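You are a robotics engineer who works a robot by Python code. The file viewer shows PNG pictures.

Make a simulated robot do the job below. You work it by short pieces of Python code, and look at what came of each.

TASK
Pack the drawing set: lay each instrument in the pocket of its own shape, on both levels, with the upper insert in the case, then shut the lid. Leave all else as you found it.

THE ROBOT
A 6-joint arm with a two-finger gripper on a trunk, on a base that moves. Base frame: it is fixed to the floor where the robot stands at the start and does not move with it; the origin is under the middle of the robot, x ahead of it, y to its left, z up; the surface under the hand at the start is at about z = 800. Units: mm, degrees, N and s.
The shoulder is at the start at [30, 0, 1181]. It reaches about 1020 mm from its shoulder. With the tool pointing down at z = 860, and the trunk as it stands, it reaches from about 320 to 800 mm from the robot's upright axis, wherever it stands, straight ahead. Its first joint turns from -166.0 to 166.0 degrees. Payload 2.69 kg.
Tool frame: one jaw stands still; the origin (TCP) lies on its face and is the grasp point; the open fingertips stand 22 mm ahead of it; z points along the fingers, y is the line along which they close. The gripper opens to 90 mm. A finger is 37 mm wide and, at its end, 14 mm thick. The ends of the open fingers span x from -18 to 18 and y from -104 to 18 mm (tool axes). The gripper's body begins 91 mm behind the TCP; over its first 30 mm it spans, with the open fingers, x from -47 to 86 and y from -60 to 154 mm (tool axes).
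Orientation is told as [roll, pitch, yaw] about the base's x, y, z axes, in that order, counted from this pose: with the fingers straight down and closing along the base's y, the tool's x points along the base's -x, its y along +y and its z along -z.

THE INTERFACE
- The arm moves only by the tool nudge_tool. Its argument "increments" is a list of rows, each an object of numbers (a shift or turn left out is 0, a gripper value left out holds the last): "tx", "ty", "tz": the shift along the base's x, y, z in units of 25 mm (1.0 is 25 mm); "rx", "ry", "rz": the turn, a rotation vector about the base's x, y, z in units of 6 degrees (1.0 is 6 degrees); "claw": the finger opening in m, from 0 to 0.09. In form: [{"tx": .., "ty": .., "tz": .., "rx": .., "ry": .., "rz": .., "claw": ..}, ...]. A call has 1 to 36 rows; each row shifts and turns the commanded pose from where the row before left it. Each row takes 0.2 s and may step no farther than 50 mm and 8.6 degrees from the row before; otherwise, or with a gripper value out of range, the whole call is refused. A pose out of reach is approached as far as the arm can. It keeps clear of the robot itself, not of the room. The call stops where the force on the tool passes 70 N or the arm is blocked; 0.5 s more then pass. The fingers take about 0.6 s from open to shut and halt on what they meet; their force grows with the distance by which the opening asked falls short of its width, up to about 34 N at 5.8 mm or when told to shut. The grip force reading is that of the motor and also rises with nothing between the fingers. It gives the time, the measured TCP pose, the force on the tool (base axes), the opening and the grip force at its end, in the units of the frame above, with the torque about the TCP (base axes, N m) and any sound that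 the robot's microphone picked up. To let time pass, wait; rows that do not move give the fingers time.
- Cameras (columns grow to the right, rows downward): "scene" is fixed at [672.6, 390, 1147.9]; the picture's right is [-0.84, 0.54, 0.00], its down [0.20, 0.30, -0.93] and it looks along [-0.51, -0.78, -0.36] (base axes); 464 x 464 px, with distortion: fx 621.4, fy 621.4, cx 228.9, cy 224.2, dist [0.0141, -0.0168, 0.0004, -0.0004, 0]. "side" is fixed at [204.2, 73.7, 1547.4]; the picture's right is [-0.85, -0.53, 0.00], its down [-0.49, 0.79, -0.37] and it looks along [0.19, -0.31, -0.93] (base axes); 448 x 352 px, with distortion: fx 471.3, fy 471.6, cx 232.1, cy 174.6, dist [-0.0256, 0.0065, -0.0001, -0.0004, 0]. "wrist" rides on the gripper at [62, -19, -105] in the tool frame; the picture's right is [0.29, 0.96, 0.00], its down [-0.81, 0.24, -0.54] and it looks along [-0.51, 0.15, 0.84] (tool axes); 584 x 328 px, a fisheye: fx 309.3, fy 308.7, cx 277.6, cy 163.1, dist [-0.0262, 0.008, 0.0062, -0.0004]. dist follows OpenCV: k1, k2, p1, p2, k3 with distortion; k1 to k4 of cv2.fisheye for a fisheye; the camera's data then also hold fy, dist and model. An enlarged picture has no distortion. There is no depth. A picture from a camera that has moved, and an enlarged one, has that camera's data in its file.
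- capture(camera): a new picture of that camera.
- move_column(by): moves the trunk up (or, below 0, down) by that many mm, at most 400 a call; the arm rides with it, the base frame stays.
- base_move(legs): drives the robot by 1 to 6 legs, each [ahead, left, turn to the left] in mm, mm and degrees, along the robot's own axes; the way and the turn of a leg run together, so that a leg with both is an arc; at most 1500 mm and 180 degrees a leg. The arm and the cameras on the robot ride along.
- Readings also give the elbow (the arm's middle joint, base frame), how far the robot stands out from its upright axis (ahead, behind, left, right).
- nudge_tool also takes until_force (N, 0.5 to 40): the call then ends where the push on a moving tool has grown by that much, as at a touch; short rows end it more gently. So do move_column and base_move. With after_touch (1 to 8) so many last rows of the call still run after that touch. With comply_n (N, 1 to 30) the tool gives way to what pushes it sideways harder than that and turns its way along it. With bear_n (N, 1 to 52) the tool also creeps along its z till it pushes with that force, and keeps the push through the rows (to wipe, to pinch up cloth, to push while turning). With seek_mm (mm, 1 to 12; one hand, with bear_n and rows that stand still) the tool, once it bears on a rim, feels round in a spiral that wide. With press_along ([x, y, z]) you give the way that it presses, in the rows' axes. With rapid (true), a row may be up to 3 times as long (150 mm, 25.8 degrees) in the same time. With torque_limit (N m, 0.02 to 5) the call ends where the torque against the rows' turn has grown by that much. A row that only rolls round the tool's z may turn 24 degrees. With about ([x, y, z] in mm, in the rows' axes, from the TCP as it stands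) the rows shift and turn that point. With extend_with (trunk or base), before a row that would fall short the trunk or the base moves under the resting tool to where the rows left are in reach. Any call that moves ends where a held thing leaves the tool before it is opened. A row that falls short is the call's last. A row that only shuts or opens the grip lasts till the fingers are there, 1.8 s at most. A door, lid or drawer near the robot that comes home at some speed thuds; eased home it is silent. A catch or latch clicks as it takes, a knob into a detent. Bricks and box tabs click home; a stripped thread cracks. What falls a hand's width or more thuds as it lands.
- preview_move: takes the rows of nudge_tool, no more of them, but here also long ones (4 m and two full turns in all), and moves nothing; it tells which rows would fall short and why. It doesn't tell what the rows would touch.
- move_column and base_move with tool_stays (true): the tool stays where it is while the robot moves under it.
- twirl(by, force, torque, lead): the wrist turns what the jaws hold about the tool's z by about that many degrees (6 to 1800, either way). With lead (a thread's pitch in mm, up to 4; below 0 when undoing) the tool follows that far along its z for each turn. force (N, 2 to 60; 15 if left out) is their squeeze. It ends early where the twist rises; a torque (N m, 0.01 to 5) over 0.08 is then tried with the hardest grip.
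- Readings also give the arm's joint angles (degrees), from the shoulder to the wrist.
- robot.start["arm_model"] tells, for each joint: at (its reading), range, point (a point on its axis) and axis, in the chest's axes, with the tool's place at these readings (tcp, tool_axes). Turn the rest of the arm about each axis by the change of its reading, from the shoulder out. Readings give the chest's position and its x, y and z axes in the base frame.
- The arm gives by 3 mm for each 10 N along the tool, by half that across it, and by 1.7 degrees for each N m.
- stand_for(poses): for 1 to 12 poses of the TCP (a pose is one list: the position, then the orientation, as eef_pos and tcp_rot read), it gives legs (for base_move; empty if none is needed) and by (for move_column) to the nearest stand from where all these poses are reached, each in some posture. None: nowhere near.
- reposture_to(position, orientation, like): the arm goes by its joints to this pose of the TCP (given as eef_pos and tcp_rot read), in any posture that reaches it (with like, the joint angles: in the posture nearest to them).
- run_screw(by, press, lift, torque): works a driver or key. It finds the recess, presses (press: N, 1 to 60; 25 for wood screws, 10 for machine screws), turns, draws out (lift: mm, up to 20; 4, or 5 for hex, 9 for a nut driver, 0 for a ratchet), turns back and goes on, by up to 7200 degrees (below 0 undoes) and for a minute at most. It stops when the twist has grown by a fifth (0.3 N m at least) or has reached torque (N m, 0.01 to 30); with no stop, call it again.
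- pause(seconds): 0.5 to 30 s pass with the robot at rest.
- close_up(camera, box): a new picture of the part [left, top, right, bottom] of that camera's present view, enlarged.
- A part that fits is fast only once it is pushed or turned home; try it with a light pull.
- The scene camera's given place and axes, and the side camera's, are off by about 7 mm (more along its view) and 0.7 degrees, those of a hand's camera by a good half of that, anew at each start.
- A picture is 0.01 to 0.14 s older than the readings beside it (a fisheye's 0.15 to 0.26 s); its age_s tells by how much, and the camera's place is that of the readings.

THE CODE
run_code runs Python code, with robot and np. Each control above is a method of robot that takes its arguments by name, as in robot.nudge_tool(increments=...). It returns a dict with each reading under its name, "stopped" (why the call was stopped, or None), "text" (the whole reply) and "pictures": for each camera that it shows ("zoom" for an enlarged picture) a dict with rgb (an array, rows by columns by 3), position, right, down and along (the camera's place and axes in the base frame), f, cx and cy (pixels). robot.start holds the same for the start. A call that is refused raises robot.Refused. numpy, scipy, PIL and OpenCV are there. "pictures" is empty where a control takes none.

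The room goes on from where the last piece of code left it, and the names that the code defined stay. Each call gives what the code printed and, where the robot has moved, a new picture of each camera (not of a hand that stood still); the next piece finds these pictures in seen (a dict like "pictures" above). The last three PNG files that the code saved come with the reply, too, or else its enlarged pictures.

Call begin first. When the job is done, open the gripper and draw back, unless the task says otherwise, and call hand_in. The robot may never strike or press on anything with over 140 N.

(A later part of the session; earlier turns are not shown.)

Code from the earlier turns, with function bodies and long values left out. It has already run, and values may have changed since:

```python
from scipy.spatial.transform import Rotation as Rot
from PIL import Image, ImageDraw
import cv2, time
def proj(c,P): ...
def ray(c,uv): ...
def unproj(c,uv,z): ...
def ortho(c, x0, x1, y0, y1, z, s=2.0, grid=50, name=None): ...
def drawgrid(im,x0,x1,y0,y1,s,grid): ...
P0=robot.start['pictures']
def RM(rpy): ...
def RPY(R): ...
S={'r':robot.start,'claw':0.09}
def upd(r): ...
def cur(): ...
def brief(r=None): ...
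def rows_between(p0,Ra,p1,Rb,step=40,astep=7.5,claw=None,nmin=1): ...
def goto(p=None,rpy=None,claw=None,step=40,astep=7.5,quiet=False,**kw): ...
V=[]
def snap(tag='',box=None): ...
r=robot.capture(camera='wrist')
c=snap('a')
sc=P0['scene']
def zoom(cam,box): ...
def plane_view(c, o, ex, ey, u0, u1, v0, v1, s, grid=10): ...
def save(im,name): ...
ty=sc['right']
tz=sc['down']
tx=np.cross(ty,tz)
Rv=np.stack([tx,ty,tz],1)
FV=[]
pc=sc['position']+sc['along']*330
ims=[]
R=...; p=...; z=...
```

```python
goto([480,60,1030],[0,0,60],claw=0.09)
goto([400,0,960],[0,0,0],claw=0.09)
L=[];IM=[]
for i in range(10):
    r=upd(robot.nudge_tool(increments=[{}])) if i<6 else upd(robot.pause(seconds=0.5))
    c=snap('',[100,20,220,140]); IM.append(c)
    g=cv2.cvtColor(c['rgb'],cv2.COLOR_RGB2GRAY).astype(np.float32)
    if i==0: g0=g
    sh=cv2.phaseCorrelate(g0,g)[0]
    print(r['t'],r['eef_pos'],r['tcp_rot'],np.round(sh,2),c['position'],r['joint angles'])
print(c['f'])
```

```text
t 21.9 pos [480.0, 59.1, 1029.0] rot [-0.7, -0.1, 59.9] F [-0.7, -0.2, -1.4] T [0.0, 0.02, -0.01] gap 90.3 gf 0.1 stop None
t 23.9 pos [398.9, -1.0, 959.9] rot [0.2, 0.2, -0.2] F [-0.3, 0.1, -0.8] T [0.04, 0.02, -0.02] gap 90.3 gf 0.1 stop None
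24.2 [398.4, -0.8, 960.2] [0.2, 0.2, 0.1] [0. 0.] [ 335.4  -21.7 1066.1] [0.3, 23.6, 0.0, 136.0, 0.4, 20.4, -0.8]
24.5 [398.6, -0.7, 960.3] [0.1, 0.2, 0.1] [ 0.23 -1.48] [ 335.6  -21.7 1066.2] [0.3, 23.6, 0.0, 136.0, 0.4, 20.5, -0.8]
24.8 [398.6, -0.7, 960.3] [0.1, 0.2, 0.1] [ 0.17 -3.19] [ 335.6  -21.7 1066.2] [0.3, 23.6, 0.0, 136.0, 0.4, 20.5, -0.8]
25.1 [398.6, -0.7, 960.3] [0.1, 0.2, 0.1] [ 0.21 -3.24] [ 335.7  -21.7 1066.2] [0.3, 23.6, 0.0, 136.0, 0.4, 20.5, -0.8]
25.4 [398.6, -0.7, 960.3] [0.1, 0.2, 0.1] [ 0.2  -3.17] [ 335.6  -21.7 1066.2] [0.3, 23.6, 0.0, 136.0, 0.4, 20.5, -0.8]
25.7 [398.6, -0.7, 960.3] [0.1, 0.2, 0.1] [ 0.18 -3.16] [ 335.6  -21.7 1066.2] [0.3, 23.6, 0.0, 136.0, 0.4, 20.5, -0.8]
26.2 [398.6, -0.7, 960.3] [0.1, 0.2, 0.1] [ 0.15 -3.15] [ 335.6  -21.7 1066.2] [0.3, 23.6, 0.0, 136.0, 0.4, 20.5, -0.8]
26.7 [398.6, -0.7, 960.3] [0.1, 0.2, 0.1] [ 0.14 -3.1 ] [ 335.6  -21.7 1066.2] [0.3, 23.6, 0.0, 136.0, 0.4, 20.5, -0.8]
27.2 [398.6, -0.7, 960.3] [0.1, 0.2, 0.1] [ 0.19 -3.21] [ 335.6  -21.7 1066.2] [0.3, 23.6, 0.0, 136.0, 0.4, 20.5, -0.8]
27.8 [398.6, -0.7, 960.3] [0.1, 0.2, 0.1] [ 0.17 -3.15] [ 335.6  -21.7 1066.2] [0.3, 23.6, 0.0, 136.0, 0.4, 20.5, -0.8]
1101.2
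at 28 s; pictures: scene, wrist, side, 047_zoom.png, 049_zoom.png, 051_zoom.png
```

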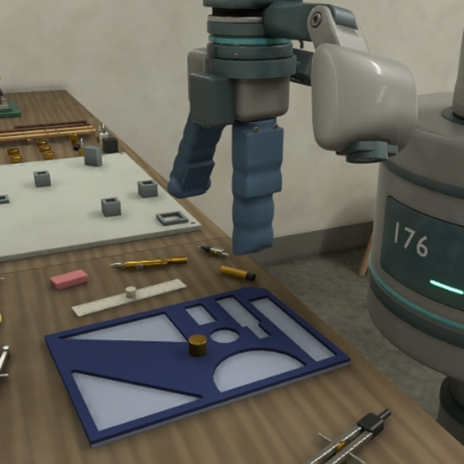

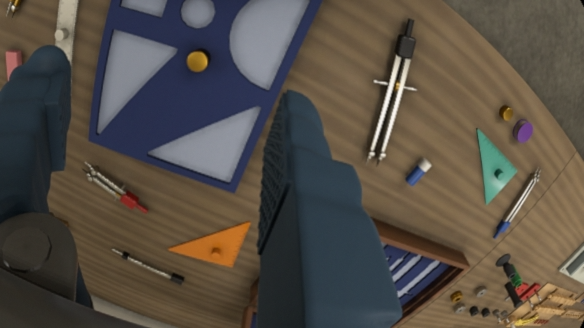

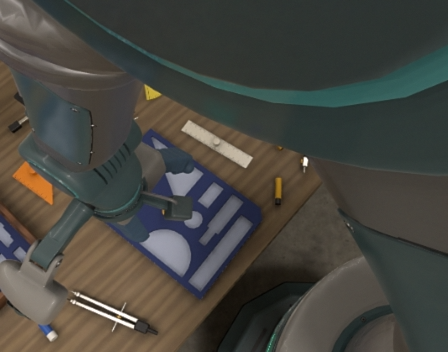

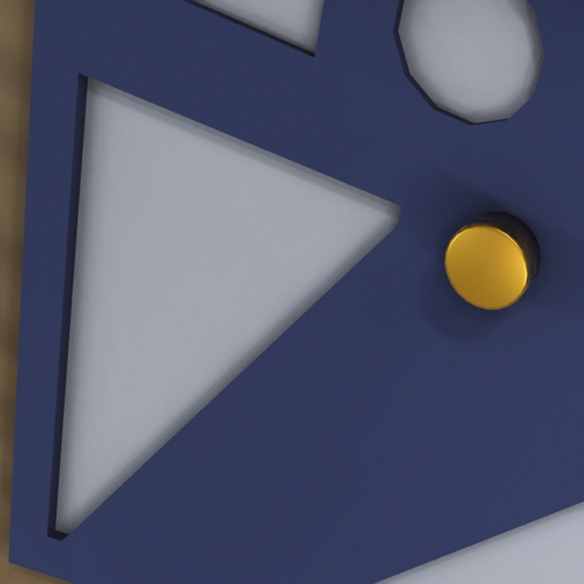

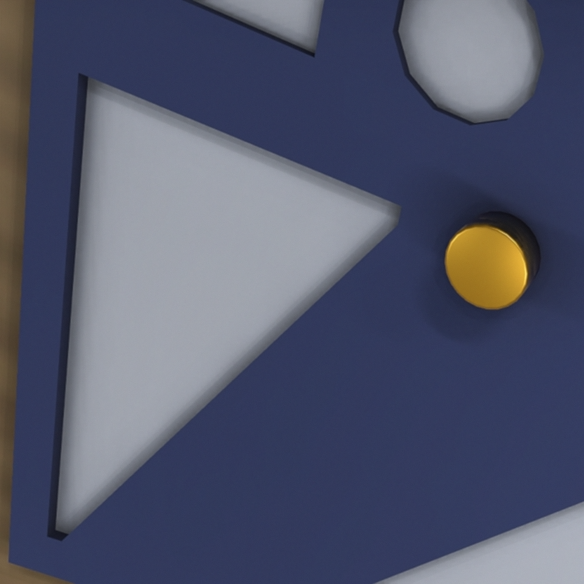

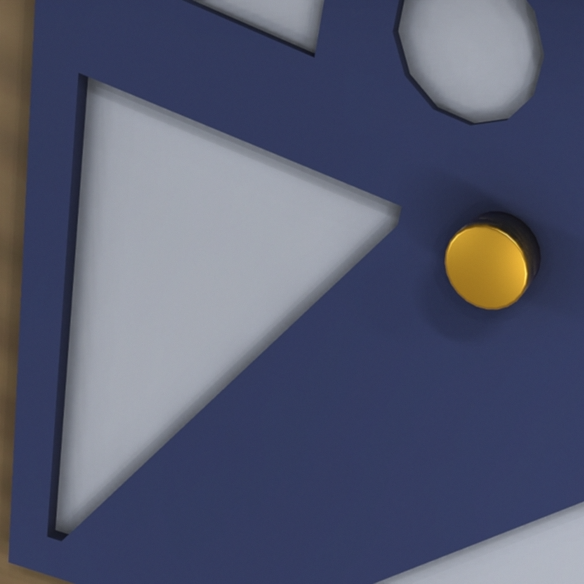

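```python
def gray(c): return cv2.cvtColor(c['rgb'],cv2.COLOR_RGB2GRAY).astype(np.float32)
for i in range(10):
    d=[{'tx':.4},{'ty':.4},{'tz':.4},{'rz':1.0},{'tx':-.4}][i%5]
    robot.nudge_tool(increments=[d])
    robot.nudge_tool(increments=[{k:-v for k,v in d.items()}])
    r=upd(robot.pause(seconds=0.8))
    c=snap('',[100,20,220,140])
    sh=cv2.phaseCorrelate(g0,gray(c))[0]
    p,R=cur()
    print(d,r['eef_pos'],r['tcp_rot'],np.round(np.array(sh)/1101*280,2),np.round(R.T@(c['position']-p),2),np.round(R.T@c['along'],4),r['joint angles'])
import glob,os
```

```text
{'tx': 0.4} [397.9, -1.3, 961.1] [0.1, 0.2, 0.1] [-0.08 -0.98] [  62.5   -20.01 -104.82] [-0.513   0.1537  0.8445] [0.3, 23.6, 0.0, 136.0, 0.4, 20.5, -0.8]
{'ty': 0.4} [398.6, -2.0, 961.5] [0.1, 0.2, 0.1] [ 1.15 -1.18] [  60.9   -18.61 -103.82] [-0.5118  0.1552  0.8449] [0.4, 23.5, 0.0, 135.9, 0.4, 20.6, -0.9]
{'tz': 0.4} [399.0, -2.9, 959.5] [0.1, 0.2, 0.1] [ 0.38 -1.33] [  61.3   -17.21 -105.62] [-0.5118  0.1551  0.8449] [0.3, 23.6, 0.0, 135.9, 0.4, 20.6, -0.8]
{'rz': 1.0} [399.4, 0.2, 961.9] [0.0, 0.2, 0.0] [ 0.07 -1.72] [  62.46  -20.   -103.68] [-0.5128  0.155   0.8444] [0.1, 23.6, 0.0, 135.9, 0.0, 20.6, -0.2]
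{'tx': -0.4} [399.6, -2.0, 960.7] [0.0, 0.3, -0.1] [ 0.39 -2.23] [  62.32  -18.21 -104.58] [-0.514   0.1559  0.8435] [0.2, 23.7, 0.0, 135.8, 0.0, 20.6, -0.2]
{'tx': 0.4} [398.0, -2.1, 961.0] [0.0, 0.3, -0.1] [ 0.36 -1.49] [  61.21  -18.21 -104.08] [-0.514   0.156   0.8435] [0.2, 23.7, 0.0, 135.9, 0.0, 20.5, -0.2]
{'ty': 0.4} [398.9, -2.1, 961.9] [0.0, 0.3, -0.1] [ 1.17 -1.93] [  62.11  -18.51 -103.28] [-0.5146  0.1546  0.8434] [0.2, 23.6, 0.0, 135.8, 0.0, 20.7, -0.3]
{'tz': 0.4} [398.5, -1.1, 961.0] [0.0, 0.3, -0.1] [ 0.65 -1.83] [  61.81  -19.21 -104.08] [-0.5146  0.1546  0.8434] [0.2, 23.6, 0.0, 135.8, 0.0, 20.6, -0.2]
{'rz': 1.0} [399.9, -1.2, 959.3] [0.0, 0.4, 0.0] [ 0.05 -1.39] [  65.05  -18.9  -106.55] [-0.5148  0.1548  0.8432] [0.1, 23.7, 0.0, 135.8, 0.0, 20.8, -0.3]
{'tx': -0.4} [400.4, -1.4, 961.4] [-0.1, 0.3, 0.2] [ 0.31 -3.42] [  61.1   -17.97 -102.65] [-0.5131  0.1558  0.8441] [0.1, 23.8, 0.0, 135.5, 0.0, 20.9, -0.3]
at 48 s; pictures: scene, wrist, side, 084_zoom.png, 088_zoom.png, 092_zoom.png
```

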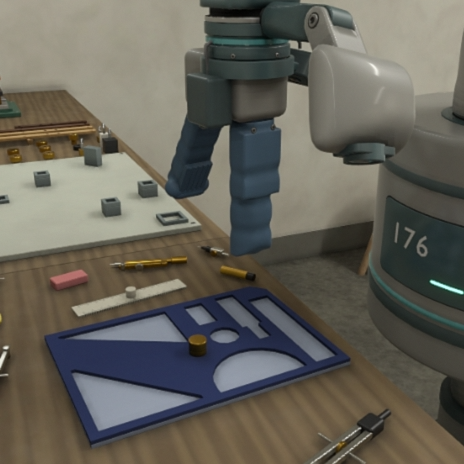

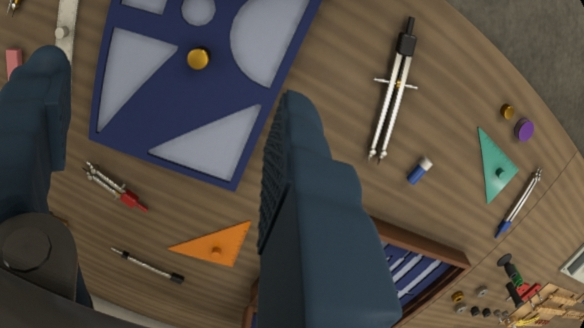

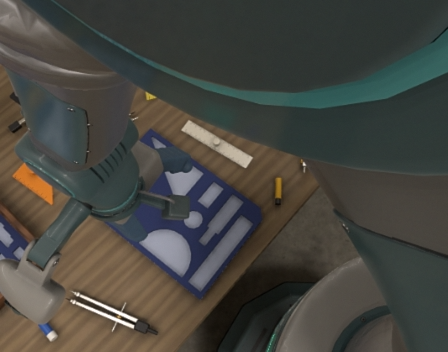

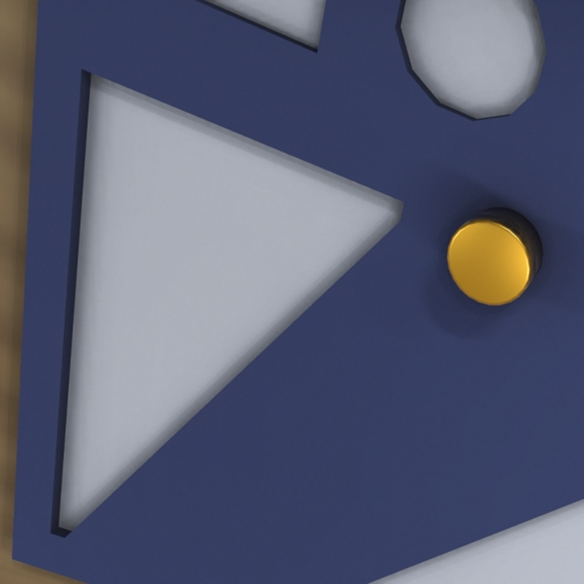

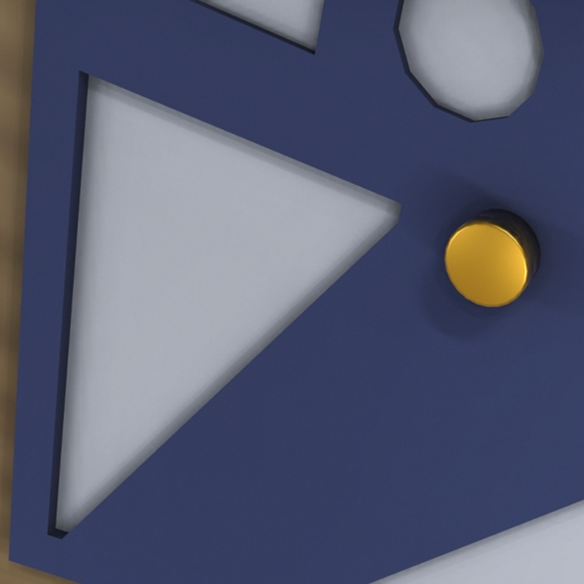

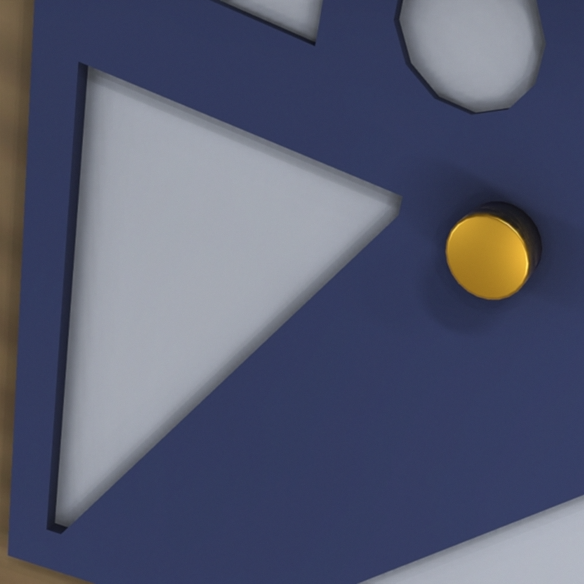

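```python
CT=np.array([62.,-18.7,-104.6])
CR=np.stack([[0.289,0.9573,0.0],[-0.809,0.2442,-0.535],[-0.512,0.155,0.8448]],1)
u_,_,v_=np.linalg.svd(CR); CR=u_@v_
W0=P0['wrist']
def look_pose(target,R,dist,pix=(175,105)):
    c=dict(W0); c['right'],c['down'],c['along']=(R@CR).T
    d=ray(c,[pix])[0]
    return np.asarray(target,float)-d*dist-R@CT
def settle(t=0.7): return upd(robot.pause(seconds=t))
def RT(yaw,tilt=0,pitch=0):
    # yaw about vertical; tilt>0 lowers the moving finger; pitch>0 lowers the camera side (+x of the tool)
    return RM([0,0,yaw])@Rot.from_euler('y',-pitch,degrees=True).as_matrix()@Rot.from_euler('x',-tilt,degrees=True).as_matrix()
print(RT(0,30)@[0,-1,0],RT(0,0,30)@[1,0,0])
plan=[(0,0,0),(45,0,0),(90,0,0),(140,0,0),(90,25,0),(0,25,0),(0,0,-25),(-45,0,-10),(-90,0,0),(-135,0,0),(-90,25,-10),(0,-20,-10)]
tgt=[415,-70,808]
for y,t,pt in plan:
    R=RT(y,t,pt); p=look_pose(tgt,R,340)
    print(y,t,pt,np.round(p),round(np.hypot(*p[:2])))
p0,Ra=cur()
rows=[]
for y,t,pt in plan:
    R=RT(y,t,pt); p=look_pose(tgt,R,340)
    rows+=rows_between(p0,Ra,p,R,1000,170); p0,Ra=p,R
print(robot.preview_move(increments=rows)['text'])
```

```text
[ 0.        -0.8660254 -0.5      ] [-0.8660254  0.        -0.5      ]
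0 0 0 [ 334.   21. 1003.] 335
45 0 0 [ 294.  -63. 1003.] 300
90 0 0 [ 324. -151. 1003.] 357
140 0 0 [ 418. -192. 1003.] 460
90 25 0 [ 415. -151. 1024.] 442
0 25 0 [ 334.  -70. 1024.] 342
0 0 -25 [ 424.   21. 1019.] 425
-45 0 -10 [ 447.   27. 1014.] 448
-90 0 0 [ 506.   11. 1003.] 506
-135 0 0 [ 536.  -77. 1003.] 542
-90 25 -10 [ 415.  -28. 1034.] 416
0 -20 -10 [362.  82. 972.] 371
would fall short: row 2, 3 (row 2: joint 3 at its end (1 is at the shoulder); short by 71.0 mm and 34.0 degrees; another posture of the arm reaches the last pose; with extend_with the robot looks for a place from which the rows are in reach)
at 48 s; pictures: scene, wrist, side
```

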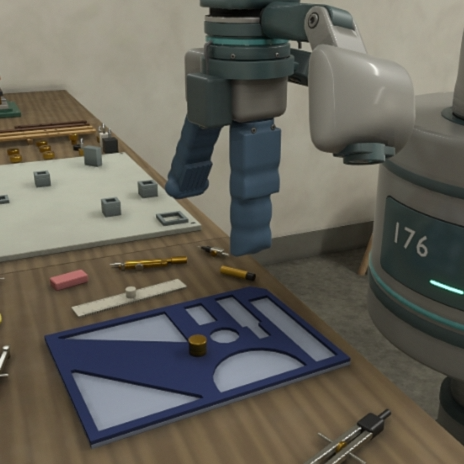

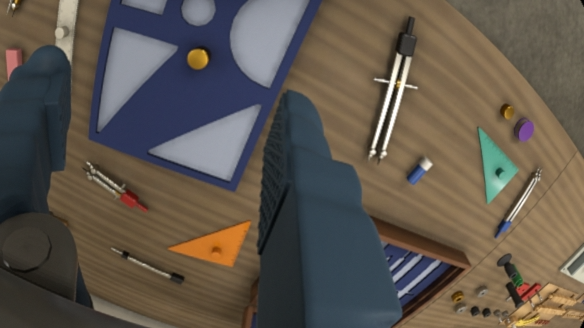

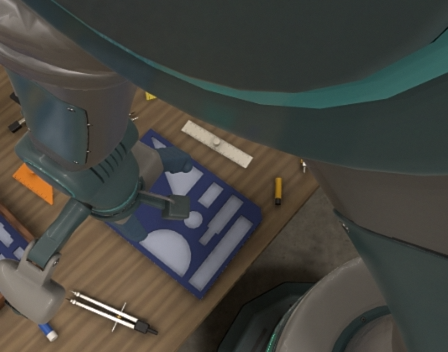

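```python
def goto(p=None,rpy=None,claw=None,step=40,astep=7.5,quiet=False,check=True,**kw):
    p0,Ra=cur(); p=p0 if p is None else np.array(p,float)
    Rb=Ra if rpy is None else (RM(rpy) if np.ndim(rpy)==1 else rpy)
    rows=rows_between(p0,Ra,p,Rb,step,astep,claw)
    if check:
        t=robot.preview_move(increments=rows[:36])['text']
        if 'fall short' in t and 'would fall short' in t:
            raise RuntimeError('NOT MOVED: '+t)
    for i in range(0,len(rows),36):
        r=upd(robot.nudge_tool(increments=rows[i:i+36],**kw))
        if r['stopped']: break
    if not quiet or r['stopped']: brief()
    return r
print(robot.preview_move(increments=[{'tz':1}])['text'])
VI=[]
plan=[(0,0,0),(0,0,-25),(45,0,-20),(90,0,0),(140,0,0),(90,25,0),(0,25,0),(-45,0,-10),(-90,0,0),(-135,0,0),(-90,25,-10),(0,-20,-10)]
for y,t,pt in plan:
    R=RT(y,t,pt); p=look_pose(tgt,R,330)
    try: goto(p,R,quiet=True)
    except RuntimeError as e: print(y,t,pt,e); continue
    settle()
    VI.append(snap(f'{y},{t},{pt}',[55,0,295,240]))
print(len(VI))
ims=[ortho(c,270,560,-190,50,808,1.2,grid=50) for c in VI]
while len(ims)%6: ims.append(ims[0]*0)
save(np.vstack([np.hstack(ims[i:i+6]) for i in range(0,len(ims),6)]),'m.png')
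```

```text
every row is in reach
12
at 82 s; pictures: scene, wrist, side, m.png
```

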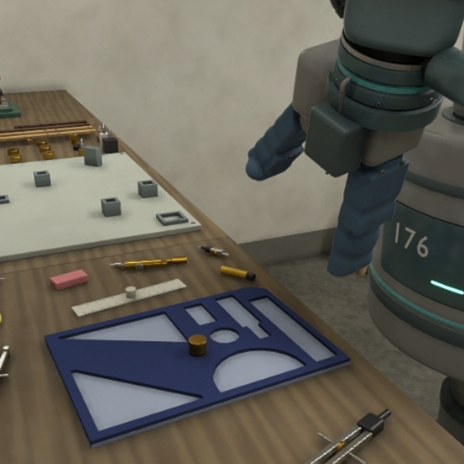

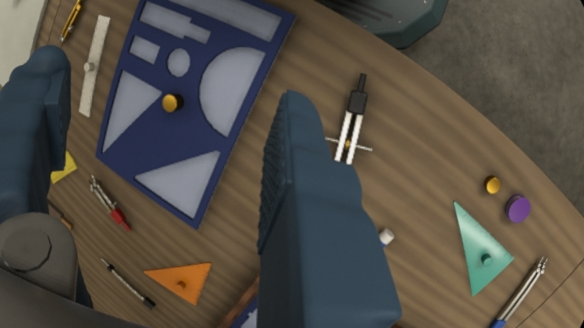

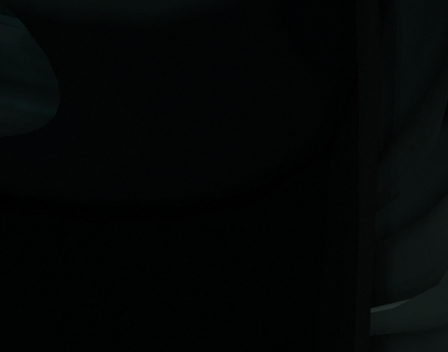

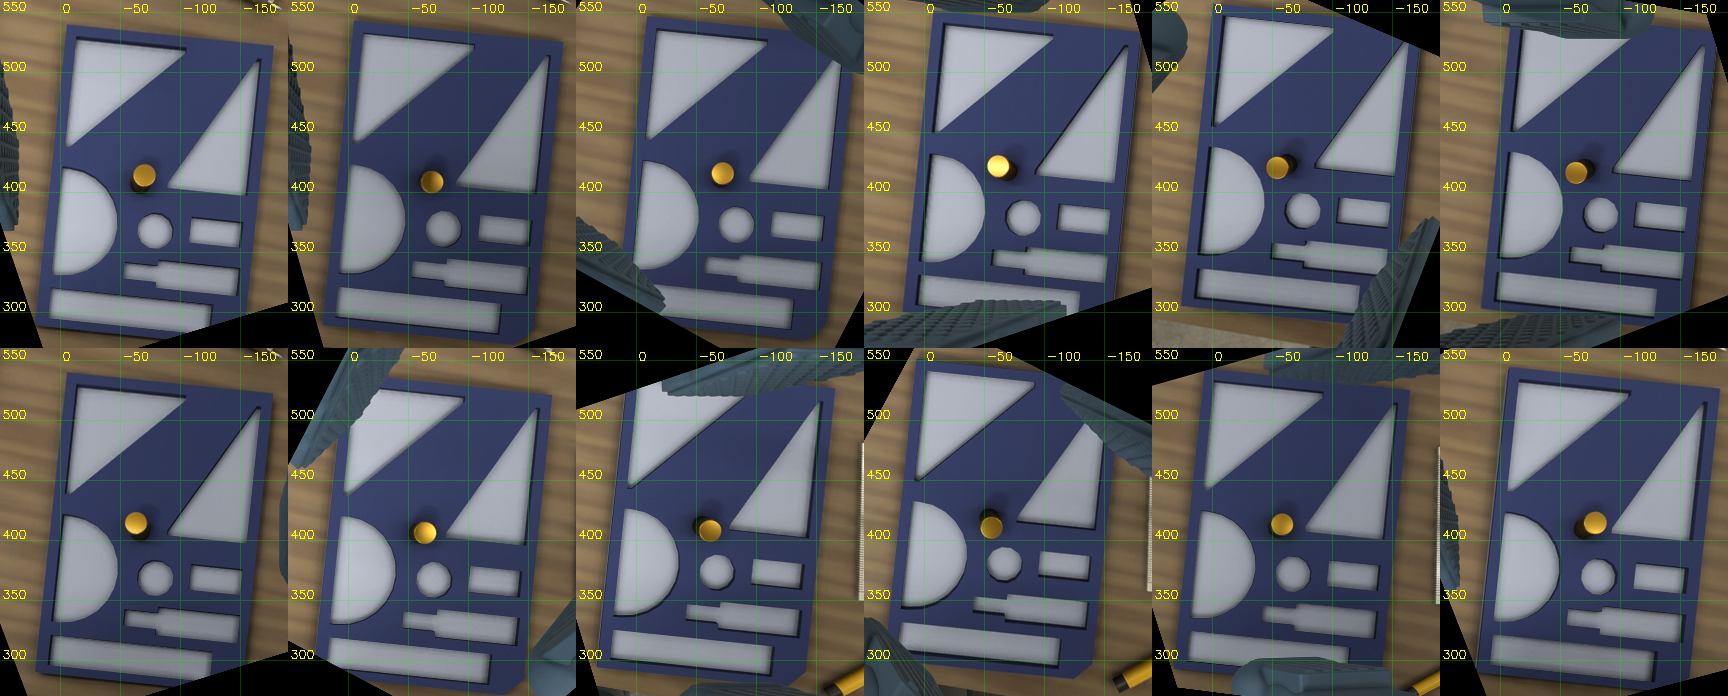

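```python
c=VI[1]
im=ortho(c,270,560,-190,50,808,4,grid=0)
f=cv2.GaussianBlur(im,(0,0),1.2).astype(float)
blue=((f[...,2]-f[...,0])>24)&(f[...,2]>62)&(f[...,1]<85)&((f[...,2]-f[...,1])>20)
blue=cv2.morphologyEx(blue.astype(np.uint8),cv2.MORPH_OPEN,np.ones((3,3),np.uint8))
cs,h=cv2.findContours(blue,cv2.RETR_CCOMP,cv2.CHAIN_APPROX_NONE)
out=im.copy(); PL=[]
for cc,hh in zip(cs,h[0]):
    if cv2.contourArea(cc)<2000: continue
    a=cv2.approxPolyDP(cc,6,True)[:,0]
    w=np.stack([560-(a[:,1]+.5)/4,50-(a[:,0]+.5)/4],1); PL.append((w,hh[3]<0))
    cv2.polylines(out,[a],True,(255,0,0),1); print(len(PL)-1,hh[3]<0,np.round(w,1).tolist())
save(out,'m.png')
```

```text
0 True [[541.9, -6.1], [290.4, 20.4], [273.4, -138.6], [286.1, -154.1], [524.1, -178.6]]
1 False [[320.1, 8.4], [307.1, -128.1], [281.1, -126.6], [294.6, 9.9]]
2 False [[341.6, -53.9], [340.4, -81.1], [344.6, -82.6], [337.9, -151.1], [313.9, -150.1], [320.1, -80.9], [325.4, -79.9], [328.1, -53.4]]
3 False [[380.4, -110.1], [376.4, -153.9], [354.4, -152.1], [358.4, -108.6]]
4 False [[384.4, -76.9], [382.4, -87.6], [378.6, -92.4], [371.6, -95.6], [362.4, -94.4], [356.4, -89.9], [353.1, -82.6], [354.4, -73.6], [358.9, -67.9], [365.6, -64.6], [375.1, -65.6], [381.1, -70.1]]
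5 False [[419.9, -19.1], [406.6, -37.9], [392.6, -45.9], [371.6, -48.4], [352.1, -41.4], [340.9, -31.4], [331.4, -10.4], [331.6, 7.4], [417.6, -0.6], [422.4, -1.4]]
6 False [[413.1, -53.6], [425.1, -69.4], [423.9, -78.9], [411.4, -82.9], [398.6, -80.6], [396.1, -72.6], [399.6, -56.6], [403.9, -52.9]]
7 False [[514.1, -168.9], [398.1, -157.6], [404.6, -90.1], [409.9, -90.1], [514.4, -166.1]]
8 False [[440.6, -3.4], [532.9, -13.4], [522.9, -106.1], [517.1, -103.6], [440.1, -8.9]]
at 82 s; pictures: m.png
```

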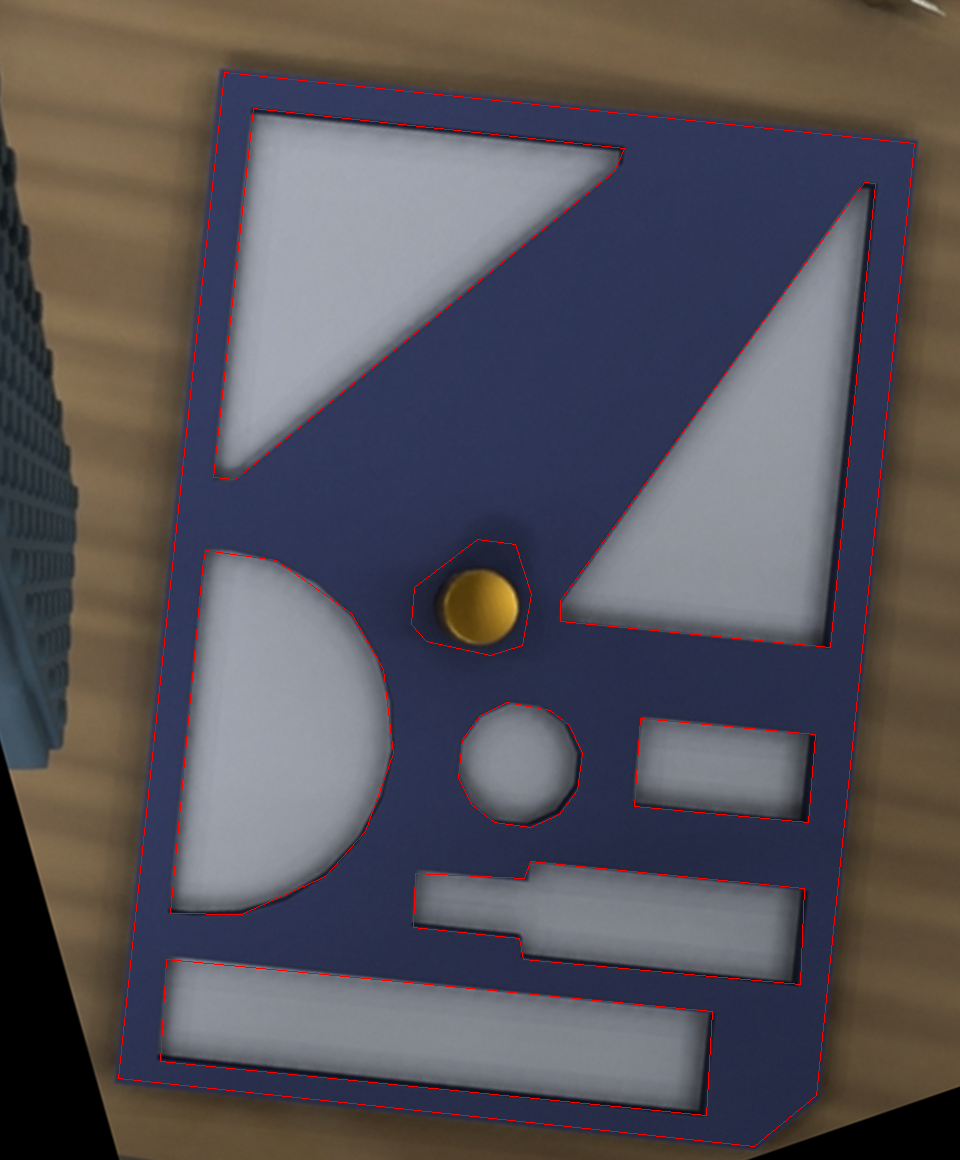

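```python
from scipy.optimize import least_squares
from scipy.ndimage import map_coordinates, gaussian_filter1d
def rv2R(v): return Rot.from_rotvec(np.radians(v)).as_matrix()
def polysegs(poly,hole=True,minlen=8):
    poly=np.asarray(poly,float); a=poly; b=np.roll(poly,-1,0)
    area=np.sum(a[:,0]*b[:,1]-a[:,1]*b[:,0]); out=[]
    for p,q in zip(a,b):
        if (area>0)!=hole: p,q=q,p
        if np.linalg.norm(q-p)>=minlen: out.append(np.array([p,q]))
    return out   # left normal of p->q points away from the blue top
def edge_obs(c,segs,z,rng=2.5,depth=4.0,sp=3.0,margin=1.5):
    rgb=c['rgb'].astype(np.float32); H,W=rgb.shape[:2]; obs=[]
    for k,(p,q) in enumerate(segs):
        L=np.linalg.norm(q-p); e=(q-p)/L; n=np.array([-e[1],e[0]])
        if L<2*margin+.5: continue
        ss=np.linspace(margin,L-margin,max(2,int(L/sp))); Q=p+ss[:,None]*e
        ts=np.arange(-rng-1.0,rng+.51,0.1)
        PP=Q[:,None,:]+ts[None,:,None]*n
        uv=proj(c,np.concatenate([PP,np.full(PP.shape[:2]+(1,),z)],-1))
        ok=(uv[...,0].min(1)>2)&(uv[...,0].max(1)<W-3)&(uv[...,1].min(1)>2)&(uv[...,1].max(1)<H-3)
        if not ok.any(): continue
        col=cv2.remap(rgb,uv[...,0].astype(np.float32),uv[...,1].astype(np.float32),cv2.INTER_CUBIC)
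        for i in np.where(ok)[0]:
            cam=c['position']; w=depth*(n@(cam[:2]-Q[i]))/(cam[2]-z)
            mmpx=np.linalg.norm(cam-[*Q[i],z])/c['f']
            if -0.0<w<2.2*mmpx: continue
            lum=col[i]@[.3,.4,.3]; g=gaussian_filter1d(lum,max(1.5,4*mmpx),order=1)*10
            sg=-g if w>0 else g
            j0=10; j=j0+int(np.argmax(sg[j0:-4]))
            if j<=j0 or j>=len(sg)-5: continue
            jj=int(max(0,j-max(5,int(20*mmpx)))); ref=col[i][max(0,jj-4):jj+1].mean(0)
            if not(ref[2]>1.28*ref[1] and ref[2]>1.35*ref[0] and ref[1]<1.32*ref[0]+2): continue
            aft=col[i][min(len(sg)-1,j+max(4,int(13*mmpx)))]
            if w>0:
                if aft.sum()>0.85*ref.sum(): continue
            else:
                if aft.sum()<1.25*ref.sum() or aft[0]<0.72*aft[2] or aft[0]>1.02*aft[2]: continue
            d=(sg[j-1]-sg[j+1])/(2*(sg[j-1]-2*sg[j]+sg[j+1])+1e-9); t=ts[j]+d*.1
            obs.append((k,*proj(c,np.array([*(Q[i]+t*n),z]))))
    return np.array(obs).reshape(-1,3)
def setpose(c,pos,Rc):
    d=dict(c); d['position']=np.array(pos); d['right'],d['down'],d['along']=Rc.T; return d
def camR(c): return np.stack([c['right'],c['down'],c['along']],1)
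def orth(R): u,_,v=np.linalg.svd(R); return u@v
def corr(c,he,dp=np.zeros(6)):
    # camera from given camera data + TCP reading, with the mounting correction he, and a pose correction dp about the TCP
    Rt=orth(camR(c)@CR.T); Rt=orth(Rt+RM(c['rpy']))
    pt=0.6*(c['position']-Rt@CT)+0.4*c['tcp']
    Rt=rv2R(dp[3:])@Rt; pt=pt+dp[:3]
    d=setpose(c,pt+Rt@(CT+he[:3]),Rt@CR@rv2R(he[3:6])); d['P']=pt; d['R']=Rt
    return d
segs=[]
for i in [1,2,3,7,8]: segs+=polysegs(PL[i][0])
segs+=[polysegs(PL[5][0],minlen=60)[0]]
segs=np.array(segs); print(len(segs))
# rough start: shift of each view against view 1
def bl(im):
    f=cv2.GaussianBlur(im,(0,0),1).astype(np.float32); return np.clip(f[...,0]-80,0,40)*(f[...,2]>f[...,0])
ref=bl(ortho(VI[1],260,570,-200,60,808,2,grid=0)); OB=[]
for c in VI:
    b=bl(ortho(c,260,570,-200,60,808,2,grid=0))
    m=cv2.matchTemplate(np.pad(b,50),ref,cv2.TM_CCORR); j=np.unravel_index(m.argmax(),m.shape)
    sh=-np.array([j[0]-50,j[1]-50])/2
    o=edge_obs(c,segs+sh,808,rng=2.5); OB.append(o); print(c['tag'],sh,len(o))
def segres(c,o,segs,z):
    P=unproj(c,o[:,1:],z)[:,:2]; s=segs[o[:,0].astype(int)]; e=s[:,1]-s[:,0]; e/=np.linalg.norm(e,axis=1,keepdims=True)
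    d=P-s[:,0]; return e[:,0]*d[:,1]-e[:,1]*d[:,0]
def movesegs(segs,x):
    e=segs[:,1]-segs[:,0]; e/=np.linalg.norm(e,axis=1,keepdims=True); n=np.stack([-e[:,1],e[:,0]],1)
    return segs+x.reshape(-1,2)[:,:,None]*n[:,None,:]
def BA(views,OB,segs,he0,z0,fixhe=False,dp0=None):
    nv=len(views); ns=len(segs)
    def un(x): return (he0 if fixhe else x[:6]),x[6],x[7:7+6*nv].reshape(nv,6),x[7+6*nv:]
    def f(x):
        he,z,dp,sx=un(x); sg=movesegs(segs,sx)
        r=[segres(corr(c,he,d),o,sg,z)/0.35 for c,o,d in zip(views,OB,dp)]
        r=np.concatenate(r); r=np.sign(r)*np.sqrt(np.log1p(r*r))
        return np.concatenate([r,(dp/[.55,.55,.55,.1,.1,.1]).ravel(),(x[:6]-(he0 if fixhe else 0))/[5,5,5,1,1,1],sx/30])
    x0=np.concatenate([he0,[z0],np.zeros(6*nv) if dp0 is None else dp0.ravel(),np.zeros(2*ns)])
    s=least_squares(f,x0,method='lm',max_nfev=6000)
    he,z,dp,sx=un(s.x); cov=np.linalg.pinv(s.jac.T@s.jac)
    return he,z,dp,movesegs(segs,sx),np.sqrt(np.diag(cov))[:7]
t0=time.time()
he,zi,dp,sg,sd=BA(VI,OB,segs,np.zeros(6),808.)
print(time.time()-t0,np.round(he,2),zi,np.round(sd,2)); print(np.round(dp,2))
print([round(float(np.median(abs(segres(corr(c,he,d),o,sg,zi)))),2) for c,o,d in zip(VI,OB,dp)])
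```

```text
21
0,0,0 [-2.5  0. ] 233
0,0,-25 [0. 0.] 313
45,0,-20 [ 3.  -4.5] 204
90,0,0 [ 9. -5.] 247
140,0,0 [15.  2.] 246
90,25,0 [12.  -6.5] 265
0,25,0 [-2.  -1.5] 249
-45,0,-10 [-2.5  8. ] 334
-90,0,0 [ 4.5 12. ] 336
-135,0,0 [11.  11.5] 253
-90,25,-10 [ 2.  11.5] 280
0,-20,-10 [-0.5 -2. ] 308
19.24378776550293 [-6.84  2.46  1.4  -0.19  0.21 -0.1 ] 808.1578615008352 [1.95 1.11 4.24 0.04 0.07 0.12 0.67]
[[-0.05 -0.01 -0.21 -0.02 -0.   -0.  ]
 [-0.05 -0.44 -0.55 -0.07  0.01 -0.04]
 [ 0.58  0.13 -0.03  0.03 -0.06 -0.03]
 [ 0.14 -0.15  0.07  0.01 -0.02 -0.01]
 [-0.07 -0.23 -0.86 -0.04 -0.02  0.04]
 [ 0.07 -0.    0.55  0.03  0.03  0.05]
 [-0.23  0.18 -0.39  0.01  0.07 -0.  ]
 [ 0.31 -0.31  0.1   0.   -0.04  0.01]
 [-0.6   0.3   0.03  0.01  0.11  0.02]
 [-0.41 -0.11  0.47 -0.01  0.02  0.01]
 [ 0.51  0.17  1.04 -0.02 -0.05 -0.02]
 [-0.25  0.43 -0.22  0.06  0.04 -0.02]]
[0.03, 0.02, 0.02, 0.03, 0.03, 0.03, 0.02, 0.03, 0.03, 0.03, 0.03, 0.02]
at 82 s; pictures: none, as the robot has not moved
```

```python
HE=he.copy()
VC=[]
tgt=[648,205,810]
goto([450,80,1020],RT(0),quiet=True)
plan=[(0,0,-25),(0,0,0),(45,0,-10),(90,0,0),(90,25,-15),(0,25,0),(-45,0,-10),(-90,0,0),(-135,0,0),(-90,25,-10),(0,-20,-10)]
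for y,t,pt in plan:
    R=RT(y,t,pt); p=look_pose(tgt,R,330)
    try: goto(p,R,quiet=True)
    except RuntimeError as e: print(y,t,pt,e); continue
    settle()
    VC.append(snap(f'{y},{t},{pt}',[55,0,295,240]))
print(len(VC))
ims=[ortho(corr(c,HE),510,790,60,360,810,1.2,grid=50) for c in VC]
while len(ims)%4: ims.append(ims[0]*0)
save(np.vstack([np.hstack(ims[i:i+4]) for i in range(0,len(ims),4)]),'m.png')
```

```text
0 0 -25 NOT MOVED: would fall short: row 8 (row 8: the arm is stretched; short by 4.0 mm and 0.0 degrees; the last pose is in reach with the trunk moved by 50.0 mm; with extend_with the robot looks for a place from which the rows are in reach)
10
at 112 s; pictures: scene, wrist, side, m.png
```

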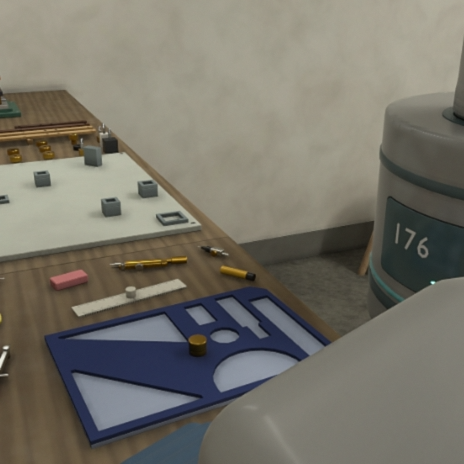

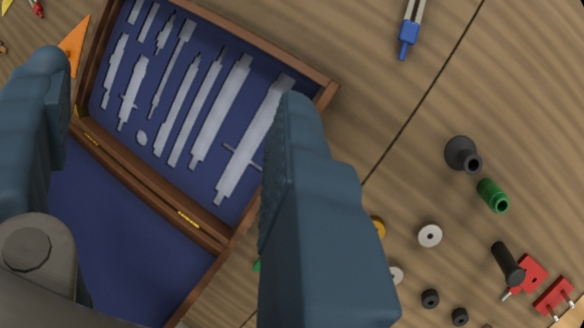

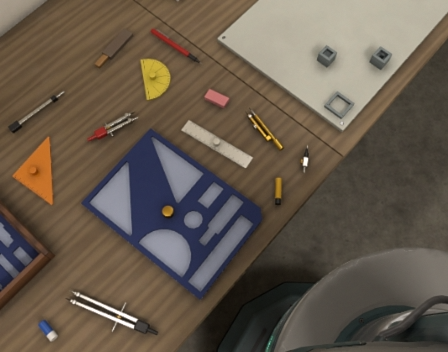

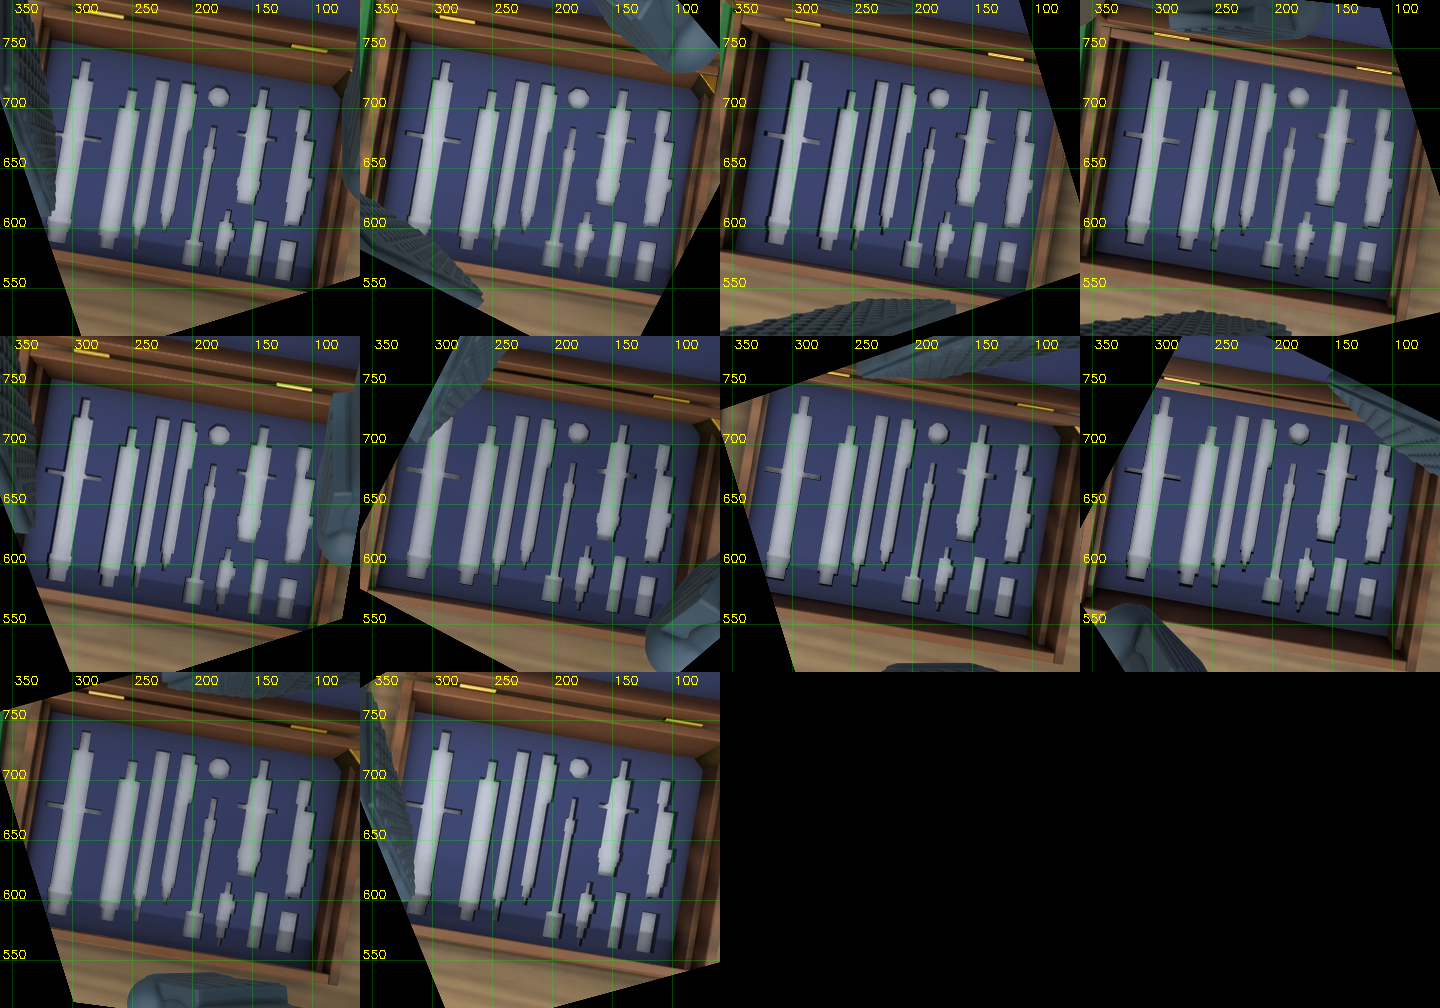

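```python
def R2(a): a=np.radians(a); return np.array([[np.cos(a),-np.sin(a)],[np.sin(a),np.cos(a)]])
def f2w(F,q): return np.asarray(q,float)@R2(F[2]).T+np.asarray(F[:2])
def w2f(F,p): return (np.asarray(p,float)[...,:2]-np.asarray(F[:2]))@R2(F[2])
def fview(c,F,u0,u1,v0,v1,z,s=4,grid=10,polys=None,col=(255,0,0)):
    H=int((u1-u0)*s); W=int((v1-v0)*s)
    U=u1-(np.arange(H)+.5)/s; Vv=v1-(np.arange(W)+.5)/s
    UU,VV=np.meshgrid(U,Vv,indexing='ij'); P=f2w(F,np.stack([UU,VV],-1))
    uv=proj(c,np.concatenate([P,np.full((H,W,1),float(z))],-1)).astype(np.float32)
    im=cv2.remap(c['rgb'],uv[...,0],uv[...,1],cv2.INTER_CUBIC)
    if grid: im=drawgrid(im,u0,u1,v0,v1,s,grid)
    for pl in (polys or []):
        a=np.stack([(v1-pl[:,1])*s-.5,(u1-pl[:,0])*s-.5],1)
        cv2.polylines(im,[np.round(a*16).astype(np.int32)],True,col,1,cv2.LINE_AA,4)
    return im
FC=[650,208,-8.7]
st=np.stack([fview(corr(c,HE),FC,-105,105,-145,145,810,5,0) for c in VC])
med=np.median(st,0).astype(np.uint8)
save(drawgrid(med,-105,105,-145,145,5,10),'m.png')
```

```text
at 112 s; pictures: m.png
```

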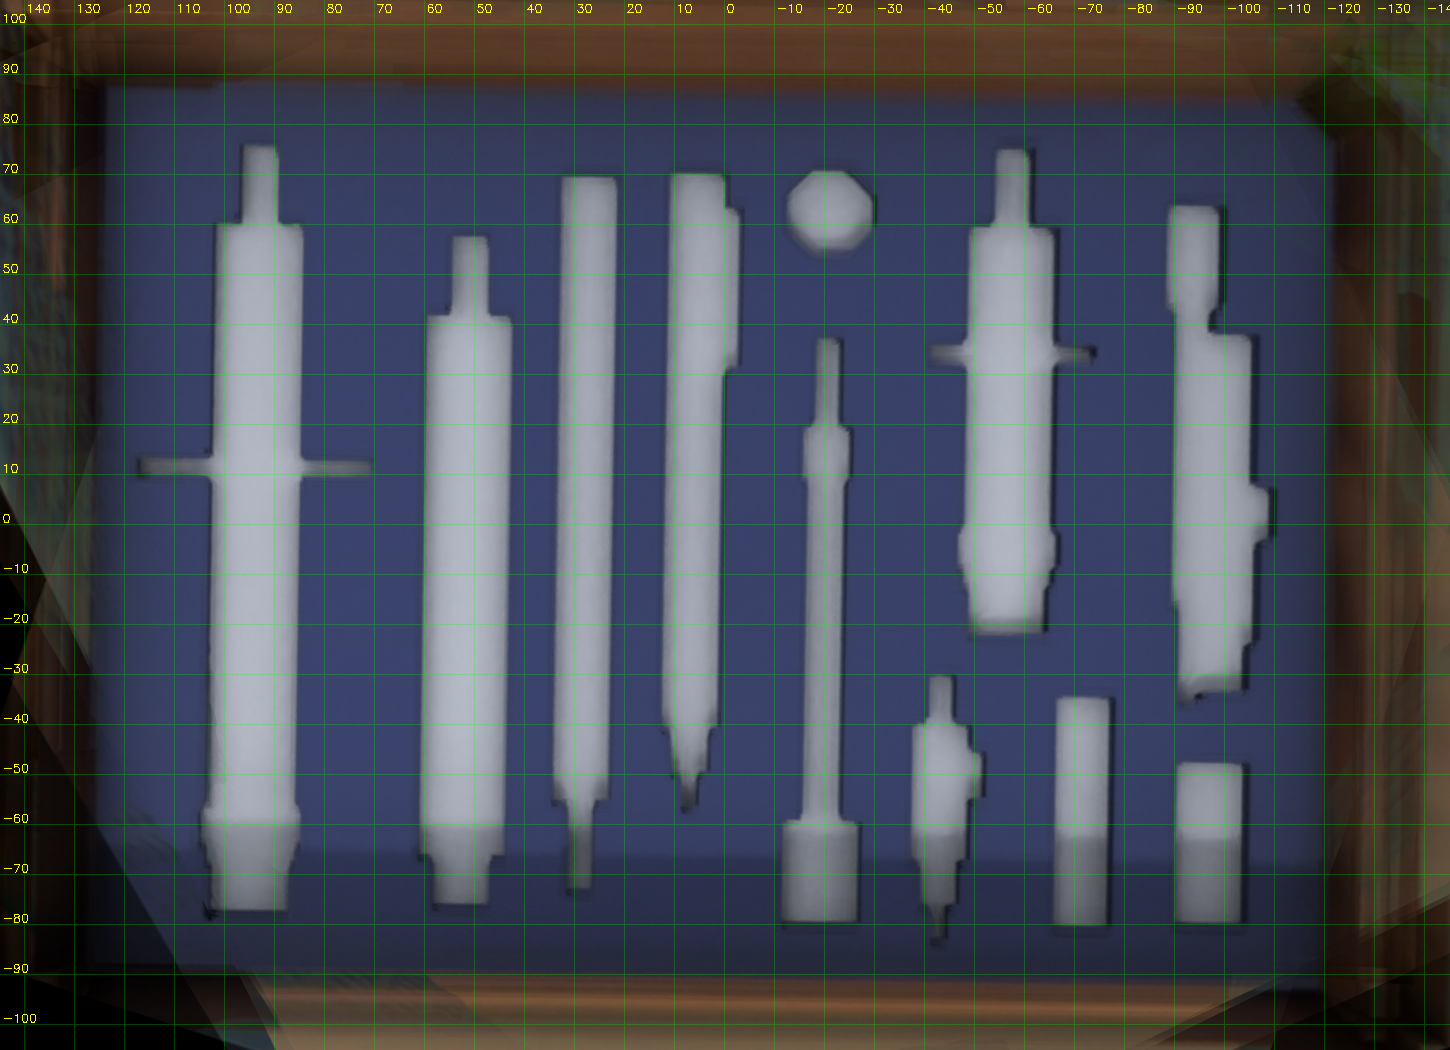

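```python
FC=[650,208,-9.45]
st=np.stack([fview(corr(c,HE),FC,-105,105,-145,145,810,5,0) for c in VC])
med=np.median(st,0).astype(np.uint8)
f=cv2.GaussianBlur(med,(0,0),1).astype(float)
m=((f[...,0]>0.76*f[...,2])&(f[...,0]<1.02*f[...,2])).astype(np.uint8)
m[:120]=0; m[960:]=0; m[:,:115]=0; m[:,1300:]=0
n,lab,stt,_=cv2.connectedComponentsWithStats(m)
for k in sorted(range(1,n),key=lambda k:stt[k,0]):
    if stt[k,4]<2000: continue
    rr=np.where((lab==k).any(1))[0]; ex=[]
    for r_ in rr:
        cc=np.where(lab[r_]==k)[0]; ex.append((105-(r_+.5)/5,145-cc.min()/5,145-(cc.max()+1)/5))
    ex=np.array(ex); runs=[]; i=0
    while i<len(ex):
        j=i
        while j+1<len(ex) and np.abs(ex[j+1,1:]-np.median(ex[i:j+1,1:],0)).max()<0.65: j+=1
        if j-i>=7: runs.append((round(ex[i,0],1),round(ex[j,0],1),*np.round(np.median(ex[i:j+1,1:],0),1)))
        i=j+1
    print(np.round([ex[0,0],ex[-1,0]],1),[tuple(map(float,r_)) for r_ in runs])
```

```text
[ 74.5 -78.3] [(74.5, 59.3, 97.4, 90.0), (58.9, 12.3, 102.6, 85.0), (11.7, 9.3, 117.0, 71.2), (8.3, -57.7, 102.8, 85.2), (-57.9, -64.9, 104.0, 84.2), (-65.1, -68.5, 103.0, 85.4), (-68.7, -78.1, 101.8, 86.6)]
[ 56.9 -76.5] [(56.9, 41.7, 55.2, 48.0), (40.9, -66.5, 60.2, 43.2), (-66.7, -76.3, 57.2, 46.4)]
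[ 69.3 -73.1] [(69.3, -54.9, 33.6, 22.6), (-55.5, -72.7, 30.4, 26.0)]
[ 70.3 -56.5] [(70.1, 63.7, 11.8, 0.8), (63.3, 31.9, 12.0, -2.2), (30.7, -40.3, 12.2, 1.0), (-40.5, -49.1, 10.2, 3.0), (-49.3, -52.3, 8.3, 4.9), (-52.5, -55.7, 7.6, 5.2)]
[71.1 54.7] [(66.9, 60.1, -12.0, -28.8), (59.9, 58.5, -12.8, -28.3)]
[ 37.5 -79.1] [(37.5, 20.7, -18.0, -22.4), (19.9, 8.9, -15.6, -24.8), (8.7, -58.3, -16.4, -23.6), (-59.1, -78.7, -12.4, -27.4)]
[-29.7 -81.9] [(-29.9, -38.1, -41.4, -46.0), (-39.7, -44.3, -38.2, -49.2), (-44.9, -53.7, -38.2, -52.0), (-54.5, -66.1, -38.2, -49.2), (-66.3, -75.1, -40.2, -47.2), (-75.3, -81.7, -42.6, -45.0)]
[ 75.9 -21.3] [(75.9, 61.3, -53.2, -60.2), (60.1, 37.7, -48.0, -65.2), (36.3, 34.3, -41.0, -72.4), (32.9, -0.1, -48.0, -65.2), (-0.3, -8.1, -46.8, -66.2), (-8.3, -11.9, -47.8, -65.0), (-12.1, -20.5, -49.0, -64.0)]
[-33.5 -79.3] [(-33.9, -78.9, -66.8, -77.4)]
[ 65.1 -34.5] [(64.9, 44.5, -87.8, -98.2), (44.3, 40.1, -89.6, -96.4), (39.3, 9.7, -89.6, -105.0), (8.7, -1.3, -89.6, -108.8), (-2.3, -14.7, -89.6, -106.0), (-14.9, -22.3, -91.0, -105.8), (-22.5, -31.5, -91.0, -103.9)]
[-46.3 -78.3] [(-46.9, -78.1, -91.0, -104.4)]
at 112 s; pictures: none, as the robot has not moved
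```

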